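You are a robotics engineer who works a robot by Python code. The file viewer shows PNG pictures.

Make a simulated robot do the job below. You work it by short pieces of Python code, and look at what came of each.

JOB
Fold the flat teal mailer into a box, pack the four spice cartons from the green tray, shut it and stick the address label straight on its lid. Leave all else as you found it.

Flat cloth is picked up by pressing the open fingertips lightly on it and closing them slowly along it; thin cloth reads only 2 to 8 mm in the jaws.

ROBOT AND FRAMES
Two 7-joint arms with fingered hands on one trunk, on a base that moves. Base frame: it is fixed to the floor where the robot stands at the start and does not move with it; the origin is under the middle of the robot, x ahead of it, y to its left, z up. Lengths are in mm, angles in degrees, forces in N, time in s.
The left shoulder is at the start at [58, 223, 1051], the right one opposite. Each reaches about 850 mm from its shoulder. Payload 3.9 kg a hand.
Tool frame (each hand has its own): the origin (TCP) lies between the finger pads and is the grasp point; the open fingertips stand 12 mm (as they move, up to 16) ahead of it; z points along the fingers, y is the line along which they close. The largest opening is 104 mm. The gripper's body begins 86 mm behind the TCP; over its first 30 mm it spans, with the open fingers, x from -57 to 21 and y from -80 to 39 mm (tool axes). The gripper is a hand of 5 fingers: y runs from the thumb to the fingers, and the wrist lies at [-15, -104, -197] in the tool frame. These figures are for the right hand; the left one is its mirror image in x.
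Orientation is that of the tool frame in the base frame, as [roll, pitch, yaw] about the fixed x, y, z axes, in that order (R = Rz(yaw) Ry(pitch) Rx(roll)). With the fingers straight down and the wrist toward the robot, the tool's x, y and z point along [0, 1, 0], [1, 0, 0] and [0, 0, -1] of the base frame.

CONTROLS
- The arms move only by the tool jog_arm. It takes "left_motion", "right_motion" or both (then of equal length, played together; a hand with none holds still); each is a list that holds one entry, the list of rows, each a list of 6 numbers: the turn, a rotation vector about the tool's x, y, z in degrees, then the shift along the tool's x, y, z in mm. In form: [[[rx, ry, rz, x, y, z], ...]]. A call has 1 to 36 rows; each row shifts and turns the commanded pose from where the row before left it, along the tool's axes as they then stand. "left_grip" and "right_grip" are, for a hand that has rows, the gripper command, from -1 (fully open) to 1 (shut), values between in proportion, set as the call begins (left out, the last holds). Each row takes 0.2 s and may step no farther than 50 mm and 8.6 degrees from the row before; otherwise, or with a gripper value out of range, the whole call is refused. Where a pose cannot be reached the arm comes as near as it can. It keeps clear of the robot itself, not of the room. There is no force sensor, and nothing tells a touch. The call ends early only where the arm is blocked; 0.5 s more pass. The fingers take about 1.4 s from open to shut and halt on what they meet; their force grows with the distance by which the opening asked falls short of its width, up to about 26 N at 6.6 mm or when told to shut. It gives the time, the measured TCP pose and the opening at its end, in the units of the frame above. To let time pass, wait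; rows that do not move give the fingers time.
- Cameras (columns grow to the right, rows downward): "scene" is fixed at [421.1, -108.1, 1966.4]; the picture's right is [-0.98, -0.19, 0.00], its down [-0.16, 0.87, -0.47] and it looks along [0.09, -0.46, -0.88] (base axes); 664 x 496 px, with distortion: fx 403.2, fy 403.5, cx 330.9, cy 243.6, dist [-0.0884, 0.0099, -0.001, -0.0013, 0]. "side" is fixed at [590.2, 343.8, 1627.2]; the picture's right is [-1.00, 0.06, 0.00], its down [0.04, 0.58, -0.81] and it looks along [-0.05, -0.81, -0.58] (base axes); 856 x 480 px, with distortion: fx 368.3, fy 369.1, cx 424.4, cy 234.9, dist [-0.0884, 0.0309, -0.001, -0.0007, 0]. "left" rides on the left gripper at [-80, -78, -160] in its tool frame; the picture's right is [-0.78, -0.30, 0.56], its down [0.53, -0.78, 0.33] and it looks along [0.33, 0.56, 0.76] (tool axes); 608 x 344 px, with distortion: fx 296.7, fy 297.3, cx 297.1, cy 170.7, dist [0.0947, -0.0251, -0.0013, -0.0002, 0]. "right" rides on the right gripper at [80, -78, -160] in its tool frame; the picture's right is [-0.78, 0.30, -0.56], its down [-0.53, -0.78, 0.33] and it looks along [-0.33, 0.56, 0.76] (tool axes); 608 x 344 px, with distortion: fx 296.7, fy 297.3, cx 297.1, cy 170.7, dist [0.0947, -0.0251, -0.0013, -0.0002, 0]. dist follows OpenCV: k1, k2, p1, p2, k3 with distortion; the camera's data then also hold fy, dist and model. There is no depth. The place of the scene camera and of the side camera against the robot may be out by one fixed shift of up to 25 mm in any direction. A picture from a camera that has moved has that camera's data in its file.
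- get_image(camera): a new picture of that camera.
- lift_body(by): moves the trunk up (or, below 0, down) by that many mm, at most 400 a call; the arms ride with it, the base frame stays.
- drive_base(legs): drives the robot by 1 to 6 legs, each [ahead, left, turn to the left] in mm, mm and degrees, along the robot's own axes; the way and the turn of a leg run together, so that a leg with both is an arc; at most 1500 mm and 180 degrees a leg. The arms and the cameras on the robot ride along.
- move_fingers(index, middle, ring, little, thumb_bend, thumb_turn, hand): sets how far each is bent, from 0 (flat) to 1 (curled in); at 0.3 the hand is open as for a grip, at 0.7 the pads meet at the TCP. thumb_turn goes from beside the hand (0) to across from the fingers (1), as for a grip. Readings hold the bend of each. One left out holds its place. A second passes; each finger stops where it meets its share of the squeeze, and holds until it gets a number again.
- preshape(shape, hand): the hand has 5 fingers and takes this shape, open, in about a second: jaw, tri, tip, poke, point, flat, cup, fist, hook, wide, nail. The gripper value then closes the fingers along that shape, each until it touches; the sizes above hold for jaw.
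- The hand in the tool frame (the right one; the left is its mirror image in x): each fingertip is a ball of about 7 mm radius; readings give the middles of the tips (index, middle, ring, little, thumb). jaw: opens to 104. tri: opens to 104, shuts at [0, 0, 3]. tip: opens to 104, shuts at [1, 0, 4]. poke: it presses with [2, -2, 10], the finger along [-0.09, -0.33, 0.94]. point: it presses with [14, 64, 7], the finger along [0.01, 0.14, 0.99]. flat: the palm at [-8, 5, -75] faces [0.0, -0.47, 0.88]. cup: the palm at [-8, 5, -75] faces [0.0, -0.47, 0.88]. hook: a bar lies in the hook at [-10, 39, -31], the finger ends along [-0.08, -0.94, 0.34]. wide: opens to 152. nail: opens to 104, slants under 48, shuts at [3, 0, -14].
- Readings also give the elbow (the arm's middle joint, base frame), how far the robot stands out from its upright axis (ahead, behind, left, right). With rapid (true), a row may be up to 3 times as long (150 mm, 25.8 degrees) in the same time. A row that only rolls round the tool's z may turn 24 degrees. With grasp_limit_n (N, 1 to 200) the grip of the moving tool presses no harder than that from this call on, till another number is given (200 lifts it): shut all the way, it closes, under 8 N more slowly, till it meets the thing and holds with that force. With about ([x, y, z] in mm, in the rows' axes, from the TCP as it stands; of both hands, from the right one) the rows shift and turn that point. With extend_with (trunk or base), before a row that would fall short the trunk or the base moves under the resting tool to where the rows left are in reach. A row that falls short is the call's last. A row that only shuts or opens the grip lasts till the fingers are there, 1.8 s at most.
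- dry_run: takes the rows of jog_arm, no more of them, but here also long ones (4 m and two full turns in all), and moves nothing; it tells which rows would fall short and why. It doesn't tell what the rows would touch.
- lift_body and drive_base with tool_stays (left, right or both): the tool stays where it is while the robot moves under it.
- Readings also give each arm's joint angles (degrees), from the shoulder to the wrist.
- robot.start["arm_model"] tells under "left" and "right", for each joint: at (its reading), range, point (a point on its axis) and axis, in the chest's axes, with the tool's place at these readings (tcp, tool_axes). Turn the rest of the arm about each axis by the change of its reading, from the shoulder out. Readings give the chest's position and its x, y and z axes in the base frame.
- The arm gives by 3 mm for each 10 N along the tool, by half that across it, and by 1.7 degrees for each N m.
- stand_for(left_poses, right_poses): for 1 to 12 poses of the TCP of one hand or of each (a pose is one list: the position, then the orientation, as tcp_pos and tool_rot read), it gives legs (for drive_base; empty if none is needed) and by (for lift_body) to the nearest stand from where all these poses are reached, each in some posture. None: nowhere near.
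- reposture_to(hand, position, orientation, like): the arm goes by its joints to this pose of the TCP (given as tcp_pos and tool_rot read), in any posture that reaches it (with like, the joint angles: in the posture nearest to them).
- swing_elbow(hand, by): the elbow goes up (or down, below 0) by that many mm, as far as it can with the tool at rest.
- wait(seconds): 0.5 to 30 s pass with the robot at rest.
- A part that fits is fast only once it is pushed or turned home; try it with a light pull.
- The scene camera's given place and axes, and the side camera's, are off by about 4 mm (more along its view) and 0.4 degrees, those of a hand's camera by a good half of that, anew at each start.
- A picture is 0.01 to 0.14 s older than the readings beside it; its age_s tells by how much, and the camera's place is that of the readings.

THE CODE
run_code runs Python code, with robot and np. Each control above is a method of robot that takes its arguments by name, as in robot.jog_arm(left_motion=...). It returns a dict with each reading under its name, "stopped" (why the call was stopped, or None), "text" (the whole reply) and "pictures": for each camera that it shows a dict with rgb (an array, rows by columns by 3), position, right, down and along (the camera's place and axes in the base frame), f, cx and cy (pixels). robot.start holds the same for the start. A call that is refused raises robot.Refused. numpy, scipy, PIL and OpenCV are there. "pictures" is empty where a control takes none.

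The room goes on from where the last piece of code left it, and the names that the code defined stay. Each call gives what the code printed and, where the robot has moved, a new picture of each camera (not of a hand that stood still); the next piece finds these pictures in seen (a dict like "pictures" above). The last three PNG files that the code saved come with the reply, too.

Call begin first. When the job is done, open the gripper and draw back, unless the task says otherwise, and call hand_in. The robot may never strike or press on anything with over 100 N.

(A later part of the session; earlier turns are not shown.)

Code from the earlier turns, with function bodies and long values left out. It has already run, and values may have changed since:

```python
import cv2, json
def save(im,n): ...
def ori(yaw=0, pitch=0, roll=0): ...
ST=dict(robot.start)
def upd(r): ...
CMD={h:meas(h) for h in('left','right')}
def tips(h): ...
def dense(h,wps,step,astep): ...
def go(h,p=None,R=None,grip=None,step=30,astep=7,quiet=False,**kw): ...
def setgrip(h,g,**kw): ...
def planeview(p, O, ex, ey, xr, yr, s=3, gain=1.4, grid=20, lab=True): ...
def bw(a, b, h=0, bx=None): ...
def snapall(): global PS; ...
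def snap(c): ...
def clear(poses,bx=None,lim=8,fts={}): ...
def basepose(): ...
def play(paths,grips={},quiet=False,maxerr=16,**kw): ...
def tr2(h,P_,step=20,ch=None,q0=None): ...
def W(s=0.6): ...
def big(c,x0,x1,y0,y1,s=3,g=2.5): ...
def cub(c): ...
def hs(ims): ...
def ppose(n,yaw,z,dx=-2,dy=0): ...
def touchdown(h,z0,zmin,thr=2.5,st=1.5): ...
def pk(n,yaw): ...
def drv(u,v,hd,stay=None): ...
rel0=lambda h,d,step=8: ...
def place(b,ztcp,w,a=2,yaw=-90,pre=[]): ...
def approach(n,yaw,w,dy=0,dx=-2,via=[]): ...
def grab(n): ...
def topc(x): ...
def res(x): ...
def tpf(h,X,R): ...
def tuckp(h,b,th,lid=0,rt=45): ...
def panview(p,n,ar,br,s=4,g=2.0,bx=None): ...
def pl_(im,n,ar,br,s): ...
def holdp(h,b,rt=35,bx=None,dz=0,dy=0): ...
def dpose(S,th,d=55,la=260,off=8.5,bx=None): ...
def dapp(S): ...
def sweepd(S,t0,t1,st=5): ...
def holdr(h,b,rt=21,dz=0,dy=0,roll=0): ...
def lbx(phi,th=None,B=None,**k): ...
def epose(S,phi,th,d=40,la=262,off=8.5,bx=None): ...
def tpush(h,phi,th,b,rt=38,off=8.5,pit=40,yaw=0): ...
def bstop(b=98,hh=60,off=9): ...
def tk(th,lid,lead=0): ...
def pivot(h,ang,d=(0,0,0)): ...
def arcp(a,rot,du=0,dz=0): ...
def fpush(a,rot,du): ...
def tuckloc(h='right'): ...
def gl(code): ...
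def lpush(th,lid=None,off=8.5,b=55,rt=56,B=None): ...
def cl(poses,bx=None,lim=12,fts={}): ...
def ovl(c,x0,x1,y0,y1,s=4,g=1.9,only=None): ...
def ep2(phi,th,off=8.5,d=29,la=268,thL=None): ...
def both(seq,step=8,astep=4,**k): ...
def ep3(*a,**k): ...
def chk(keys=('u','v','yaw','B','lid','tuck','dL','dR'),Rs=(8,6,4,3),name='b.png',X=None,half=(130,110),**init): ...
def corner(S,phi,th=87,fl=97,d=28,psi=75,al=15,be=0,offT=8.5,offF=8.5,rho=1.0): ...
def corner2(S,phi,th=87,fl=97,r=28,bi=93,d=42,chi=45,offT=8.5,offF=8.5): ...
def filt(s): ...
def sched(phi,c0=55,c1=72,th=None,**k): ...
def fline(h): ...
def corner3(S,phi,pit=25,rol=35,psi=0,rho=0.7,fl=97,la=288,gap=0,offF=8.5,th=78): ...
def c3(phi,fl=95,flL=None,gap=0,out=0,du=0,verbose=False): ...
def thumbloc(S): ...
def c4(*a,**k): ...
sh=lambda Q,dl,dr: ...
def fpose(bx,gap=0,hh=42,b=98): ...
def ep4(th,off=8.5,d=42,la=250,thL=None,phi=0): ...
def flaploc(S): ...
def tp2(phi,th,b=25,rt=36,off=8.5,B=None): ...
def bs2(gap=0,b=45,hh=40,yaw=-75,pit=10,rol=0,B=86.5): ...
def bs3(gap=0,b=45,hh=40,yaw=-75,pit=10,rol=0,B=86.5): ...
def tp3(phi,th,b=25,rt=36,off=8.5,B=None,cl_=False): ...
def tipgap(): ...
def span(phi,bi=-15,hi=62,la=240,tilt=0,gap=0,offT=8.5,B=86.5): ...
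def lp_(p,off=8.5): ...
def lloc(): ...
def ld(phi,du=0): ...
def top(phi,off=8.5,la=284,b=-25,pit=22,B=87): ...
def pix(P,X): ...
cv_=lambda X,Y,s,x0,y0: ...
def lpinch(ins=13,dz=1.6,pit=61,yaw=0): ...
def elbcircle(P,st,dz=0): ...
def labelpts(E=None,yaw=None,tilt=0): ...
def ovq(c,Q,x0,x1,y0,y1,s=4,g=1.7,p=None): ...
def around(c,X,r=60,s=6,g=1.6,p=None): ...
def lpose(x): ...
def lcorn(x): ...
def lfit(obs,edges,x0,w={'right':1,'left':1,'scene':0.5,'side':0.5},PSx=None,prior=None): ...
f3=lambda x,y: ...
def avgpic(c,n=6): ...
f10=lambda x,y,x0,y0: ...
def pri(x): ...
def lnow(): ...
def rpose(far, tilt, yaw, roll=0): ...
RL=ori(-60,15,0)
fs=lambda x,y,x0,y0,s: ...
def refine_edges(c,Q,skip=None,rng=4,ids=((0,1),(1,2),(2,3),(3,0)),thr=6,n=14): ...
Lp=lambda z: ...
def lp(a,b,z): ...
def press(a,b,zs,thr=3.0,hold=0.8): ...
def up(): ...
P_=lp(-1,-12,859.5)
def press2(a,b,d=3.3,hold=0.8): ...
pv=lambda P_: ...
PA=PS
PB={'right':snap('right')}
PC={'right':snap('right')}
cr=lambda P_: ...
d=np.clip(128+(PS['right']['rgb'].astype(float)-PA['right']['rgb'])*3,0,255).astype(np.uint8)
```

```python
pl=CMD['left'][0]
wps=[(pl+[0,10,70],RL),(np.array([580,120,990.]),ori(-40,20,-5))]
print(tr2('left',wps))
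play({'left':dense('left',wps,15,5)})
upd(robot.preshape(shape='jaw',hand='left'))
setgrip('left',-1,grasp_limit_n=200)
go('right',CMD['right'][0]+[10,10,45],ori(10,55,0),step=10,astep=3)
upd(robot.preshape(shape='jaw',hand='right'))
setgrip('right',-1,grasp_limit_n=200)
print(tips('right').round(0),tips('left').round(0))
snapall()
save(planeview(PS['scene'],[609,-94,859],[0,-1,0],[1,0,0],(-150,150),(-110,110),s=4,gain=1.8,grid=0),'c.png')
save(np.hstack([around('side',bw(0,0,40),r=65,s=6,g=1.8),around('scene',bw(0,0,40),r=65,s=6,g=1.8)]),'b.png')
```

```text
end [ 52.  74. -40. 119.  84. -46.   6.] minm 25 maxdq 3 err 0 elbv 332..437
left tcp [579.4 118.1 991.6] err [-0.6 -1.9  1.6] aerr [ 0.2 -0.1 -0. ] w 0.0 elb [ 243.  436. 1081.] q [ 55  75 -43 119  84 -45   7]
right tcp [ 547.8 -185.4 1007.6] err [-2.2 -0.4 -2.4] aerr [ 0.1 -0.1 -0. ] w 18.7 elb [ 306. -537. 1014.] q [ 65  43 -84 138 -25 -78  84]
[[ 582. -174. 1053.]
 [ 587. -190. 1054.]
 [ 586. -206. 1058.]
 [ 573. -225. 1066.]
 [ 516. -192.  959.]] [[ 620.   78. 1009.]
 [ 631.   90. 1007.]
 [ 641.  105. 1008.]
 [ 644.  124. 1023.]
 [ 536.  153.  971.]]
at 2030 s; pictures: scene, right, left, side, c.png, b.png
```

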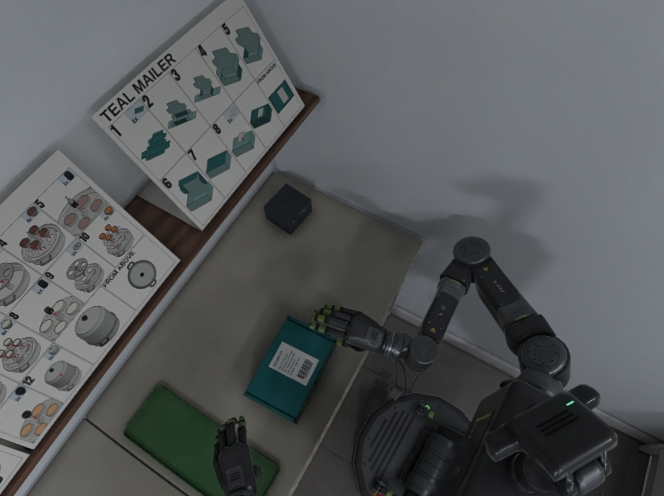

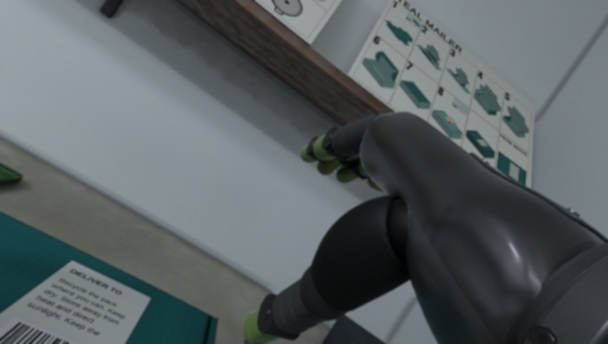

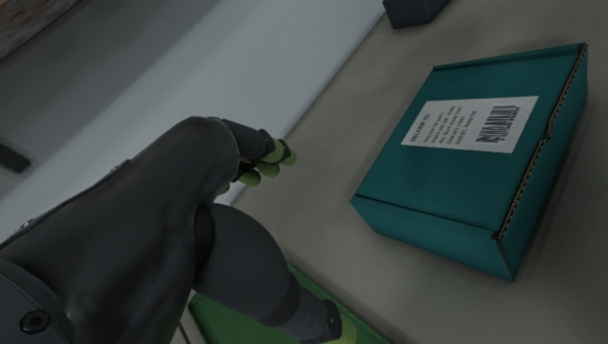

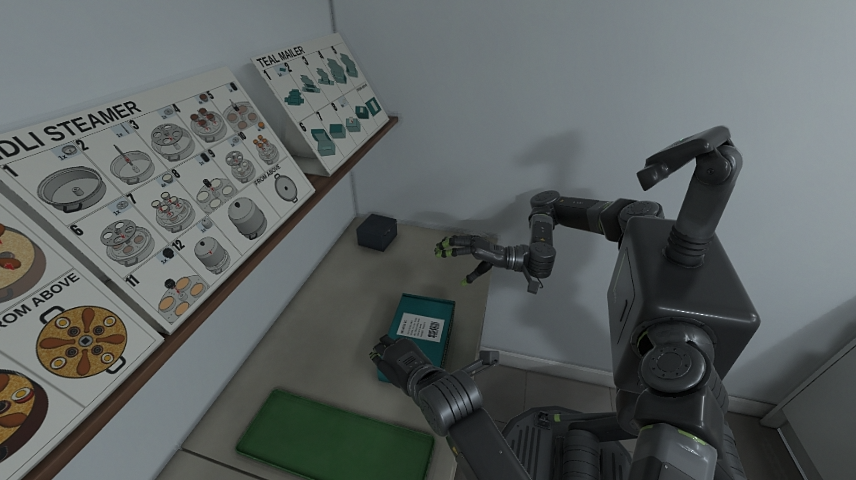

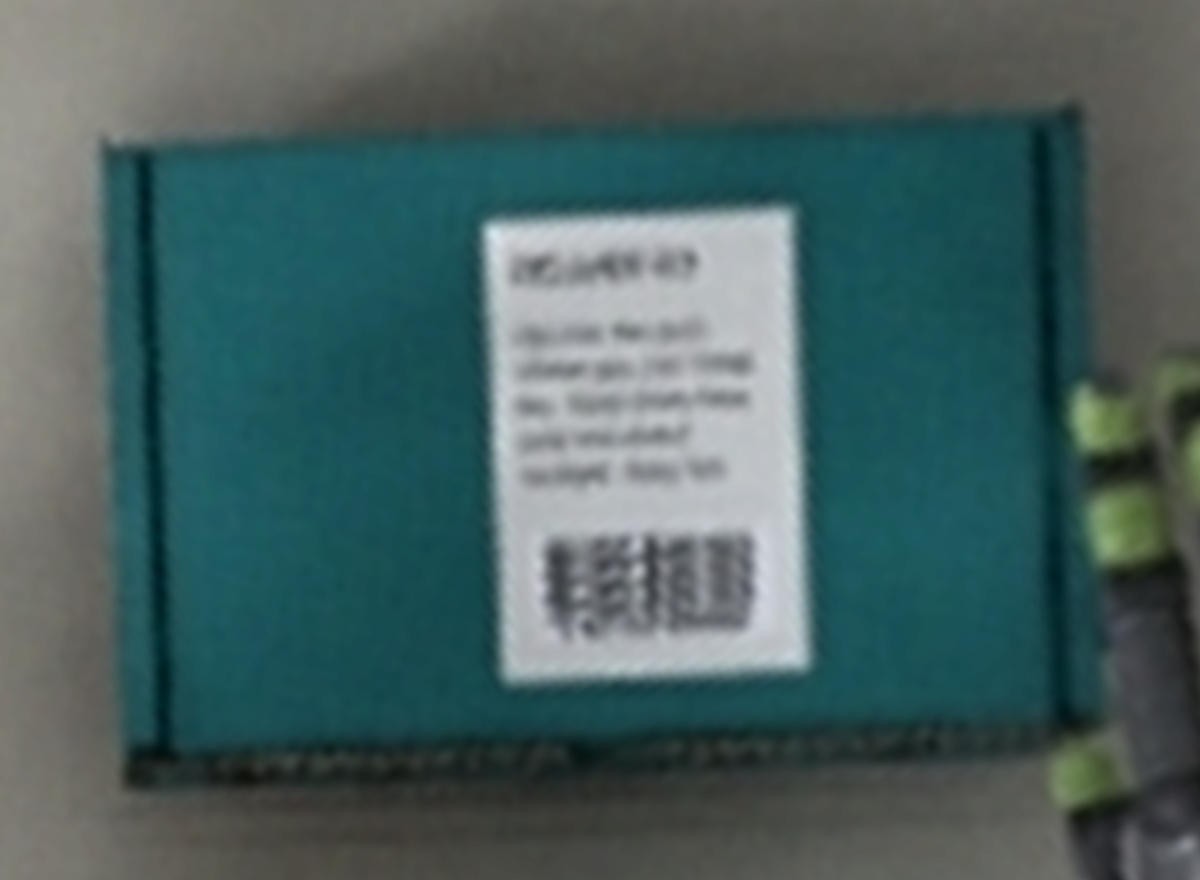

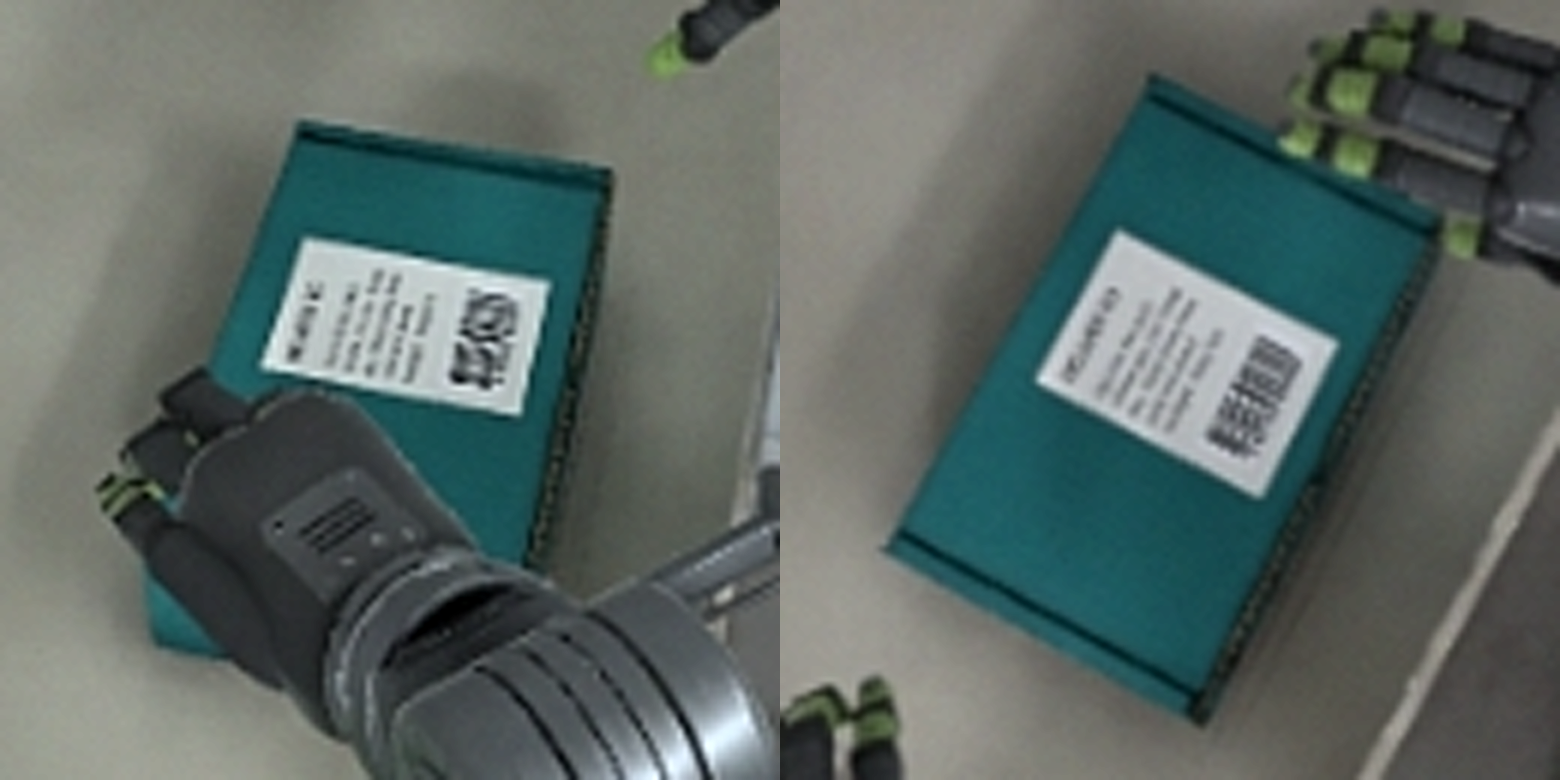

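```python
print(basepose())
drv(0,-20,-4.2)
print(basepose(),ST['stopped'])
W(8)
snapall()
st=robot.start['pictures']
save(np.vstack([np.hstack([st['scene']['rgb'],PS['scene']['rgb']])]).astype(float).__mul__(1.6).clip(0,255).astype(np.uint8),'a.png')
save(np.vstack([st['side']['rgb'],PS['side']['rgb']]).astype(float).__mul__(1.6).clip(0,255).astype(np.uint8),'b.png')
im=planeview(PS['scene'],[609,-94,858],[0,-1,0],[1,0,0],(-150,150),(-110,110),s=4,gain=1.8,grid=0);save(im,'c.png')
g=im.astype(float)
m=(g[...,0]>120)&(g[...,2]>140);m[:150]=0;m[740:]=0;m[:,:400]=0;m[:,900:]=0
c=max(cv2.findContours(m.astype(np.uint8),cv2.RETR_EXTERNAL,cv2.CHAIN_APPROX_NONE)[0],key=cv2.contourArea);print('label',cv2.minAreaRect(c))
for x0,x1 in((125,185),(1020,1072)):
    ys=np.arange(200,680);xs=[x0+cv2.GaussianBlur(g[...,1],(0,0),2)[y,x0:x1].argmin() for y in ys[::20]]
    print('lid side gap angle',np.degrees(np.arctan(np.polyfit(ys[::20],xs,1)[0])).round(2))
```

```text
(np.float64(85.95992713266281), np.float64(-88.59622411450333), -4.200000000000003)
drive None [  0.1 -21.4  -4.4]
(np.float64(0.05020617200805333), np.float64(-21.37703158392887), -4.400000000000002) None
label ((646.3935546875, 444.884765625), (461.402587890625, 307.03546142578125), 87.72010803222656)
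lid side gap angle 2.16
lid side gap angle 2.01
at 2042 s; pictures: scene, right, left, side, a.png, b.png, c.png
```

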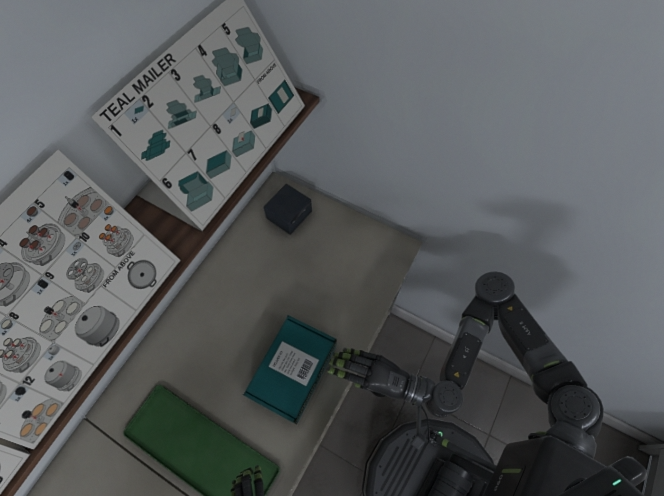

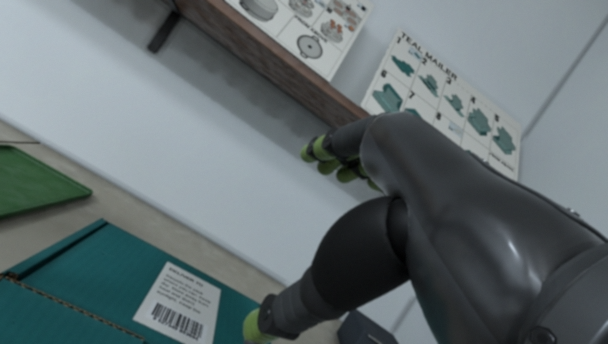

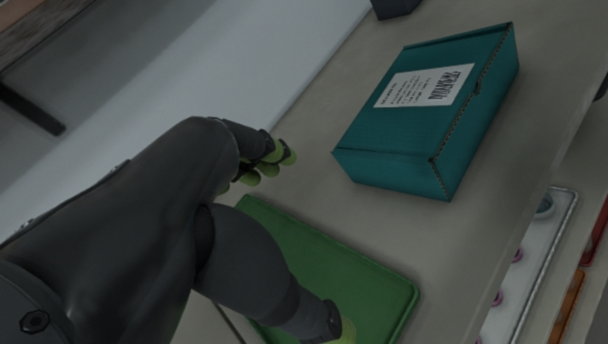

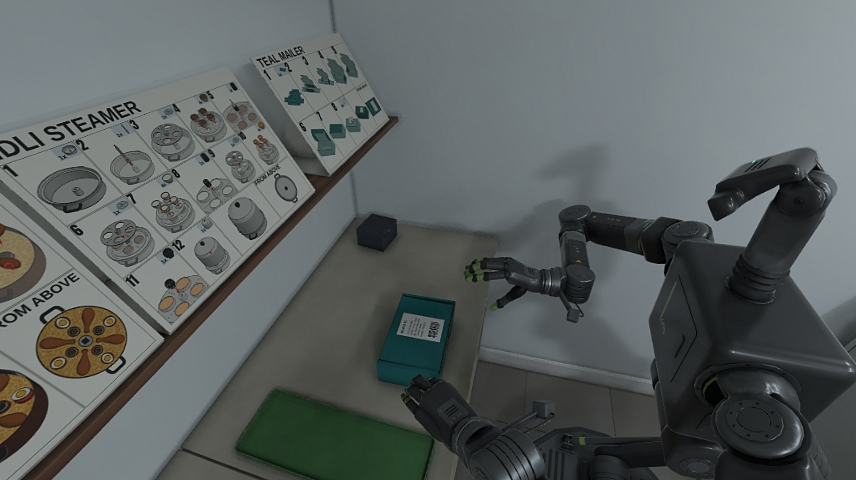

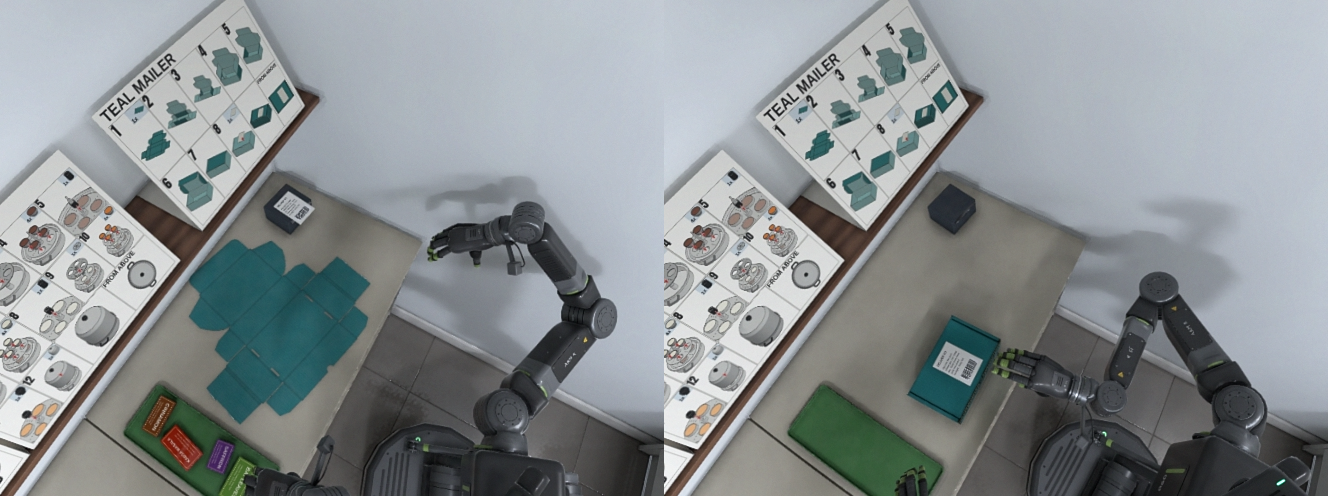

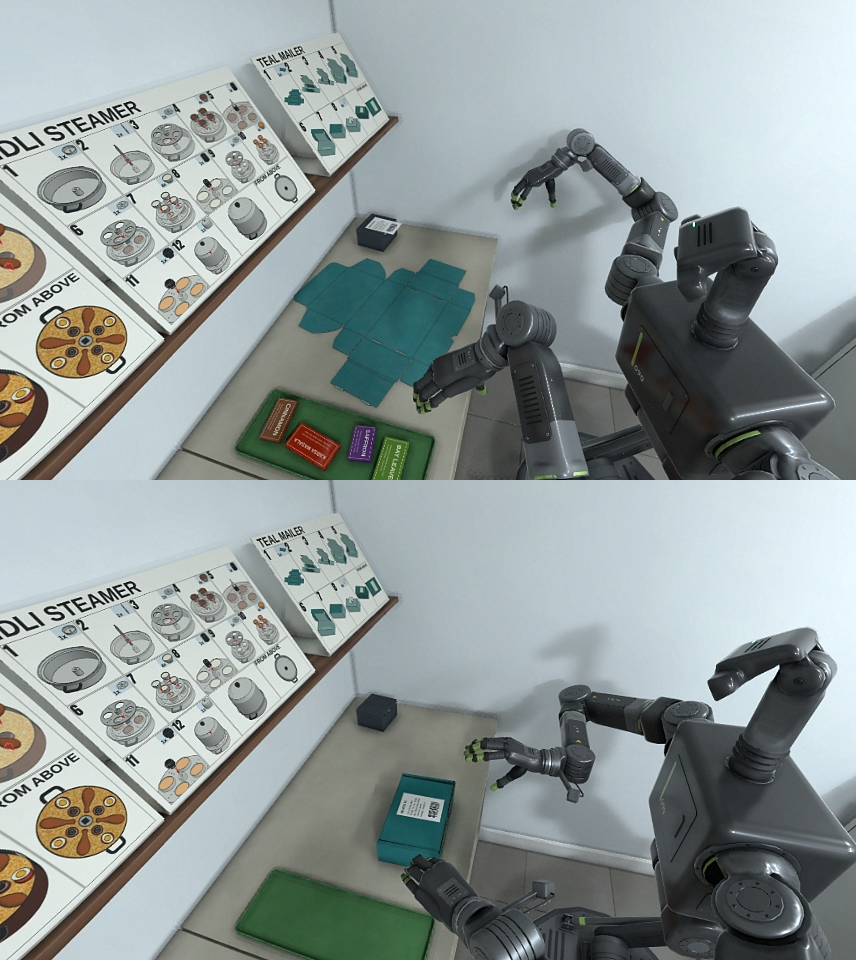

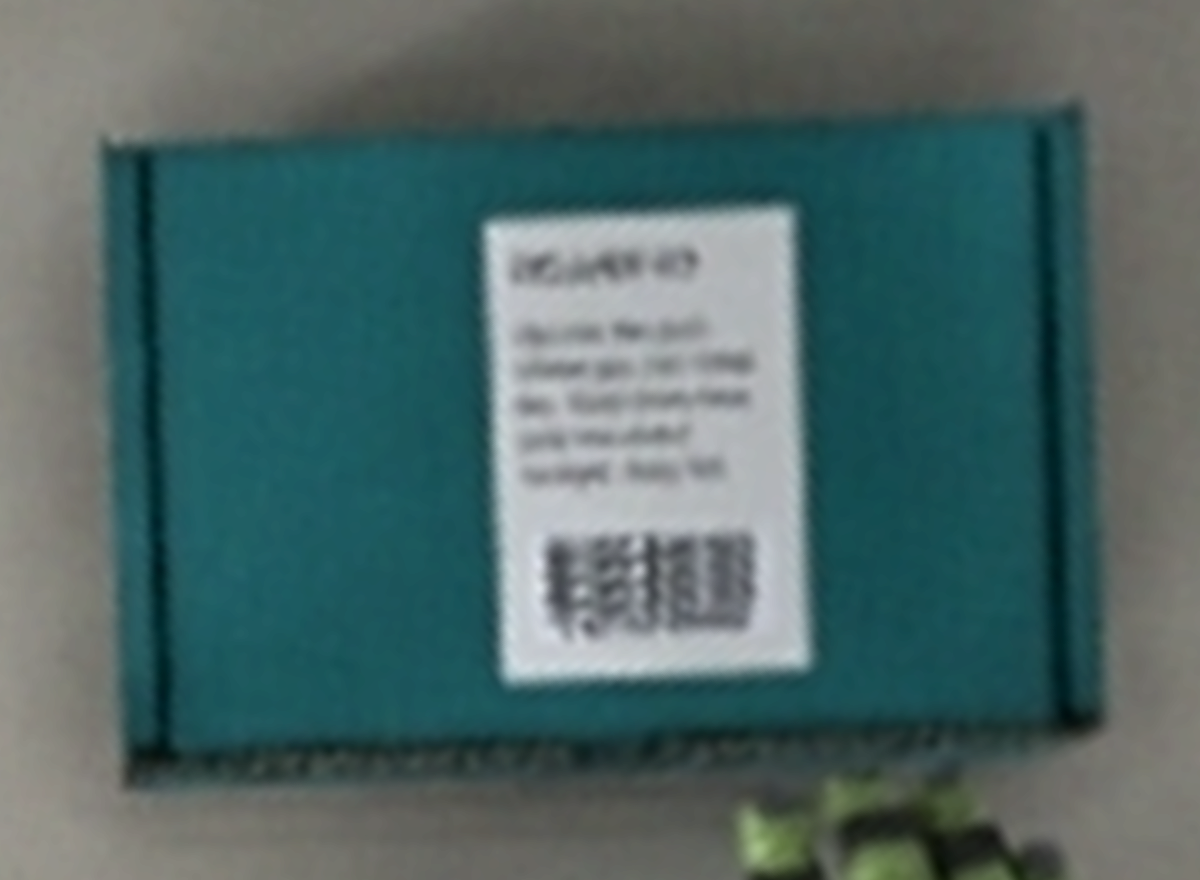

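Request:
hand_in()

```text
Handed in.
```

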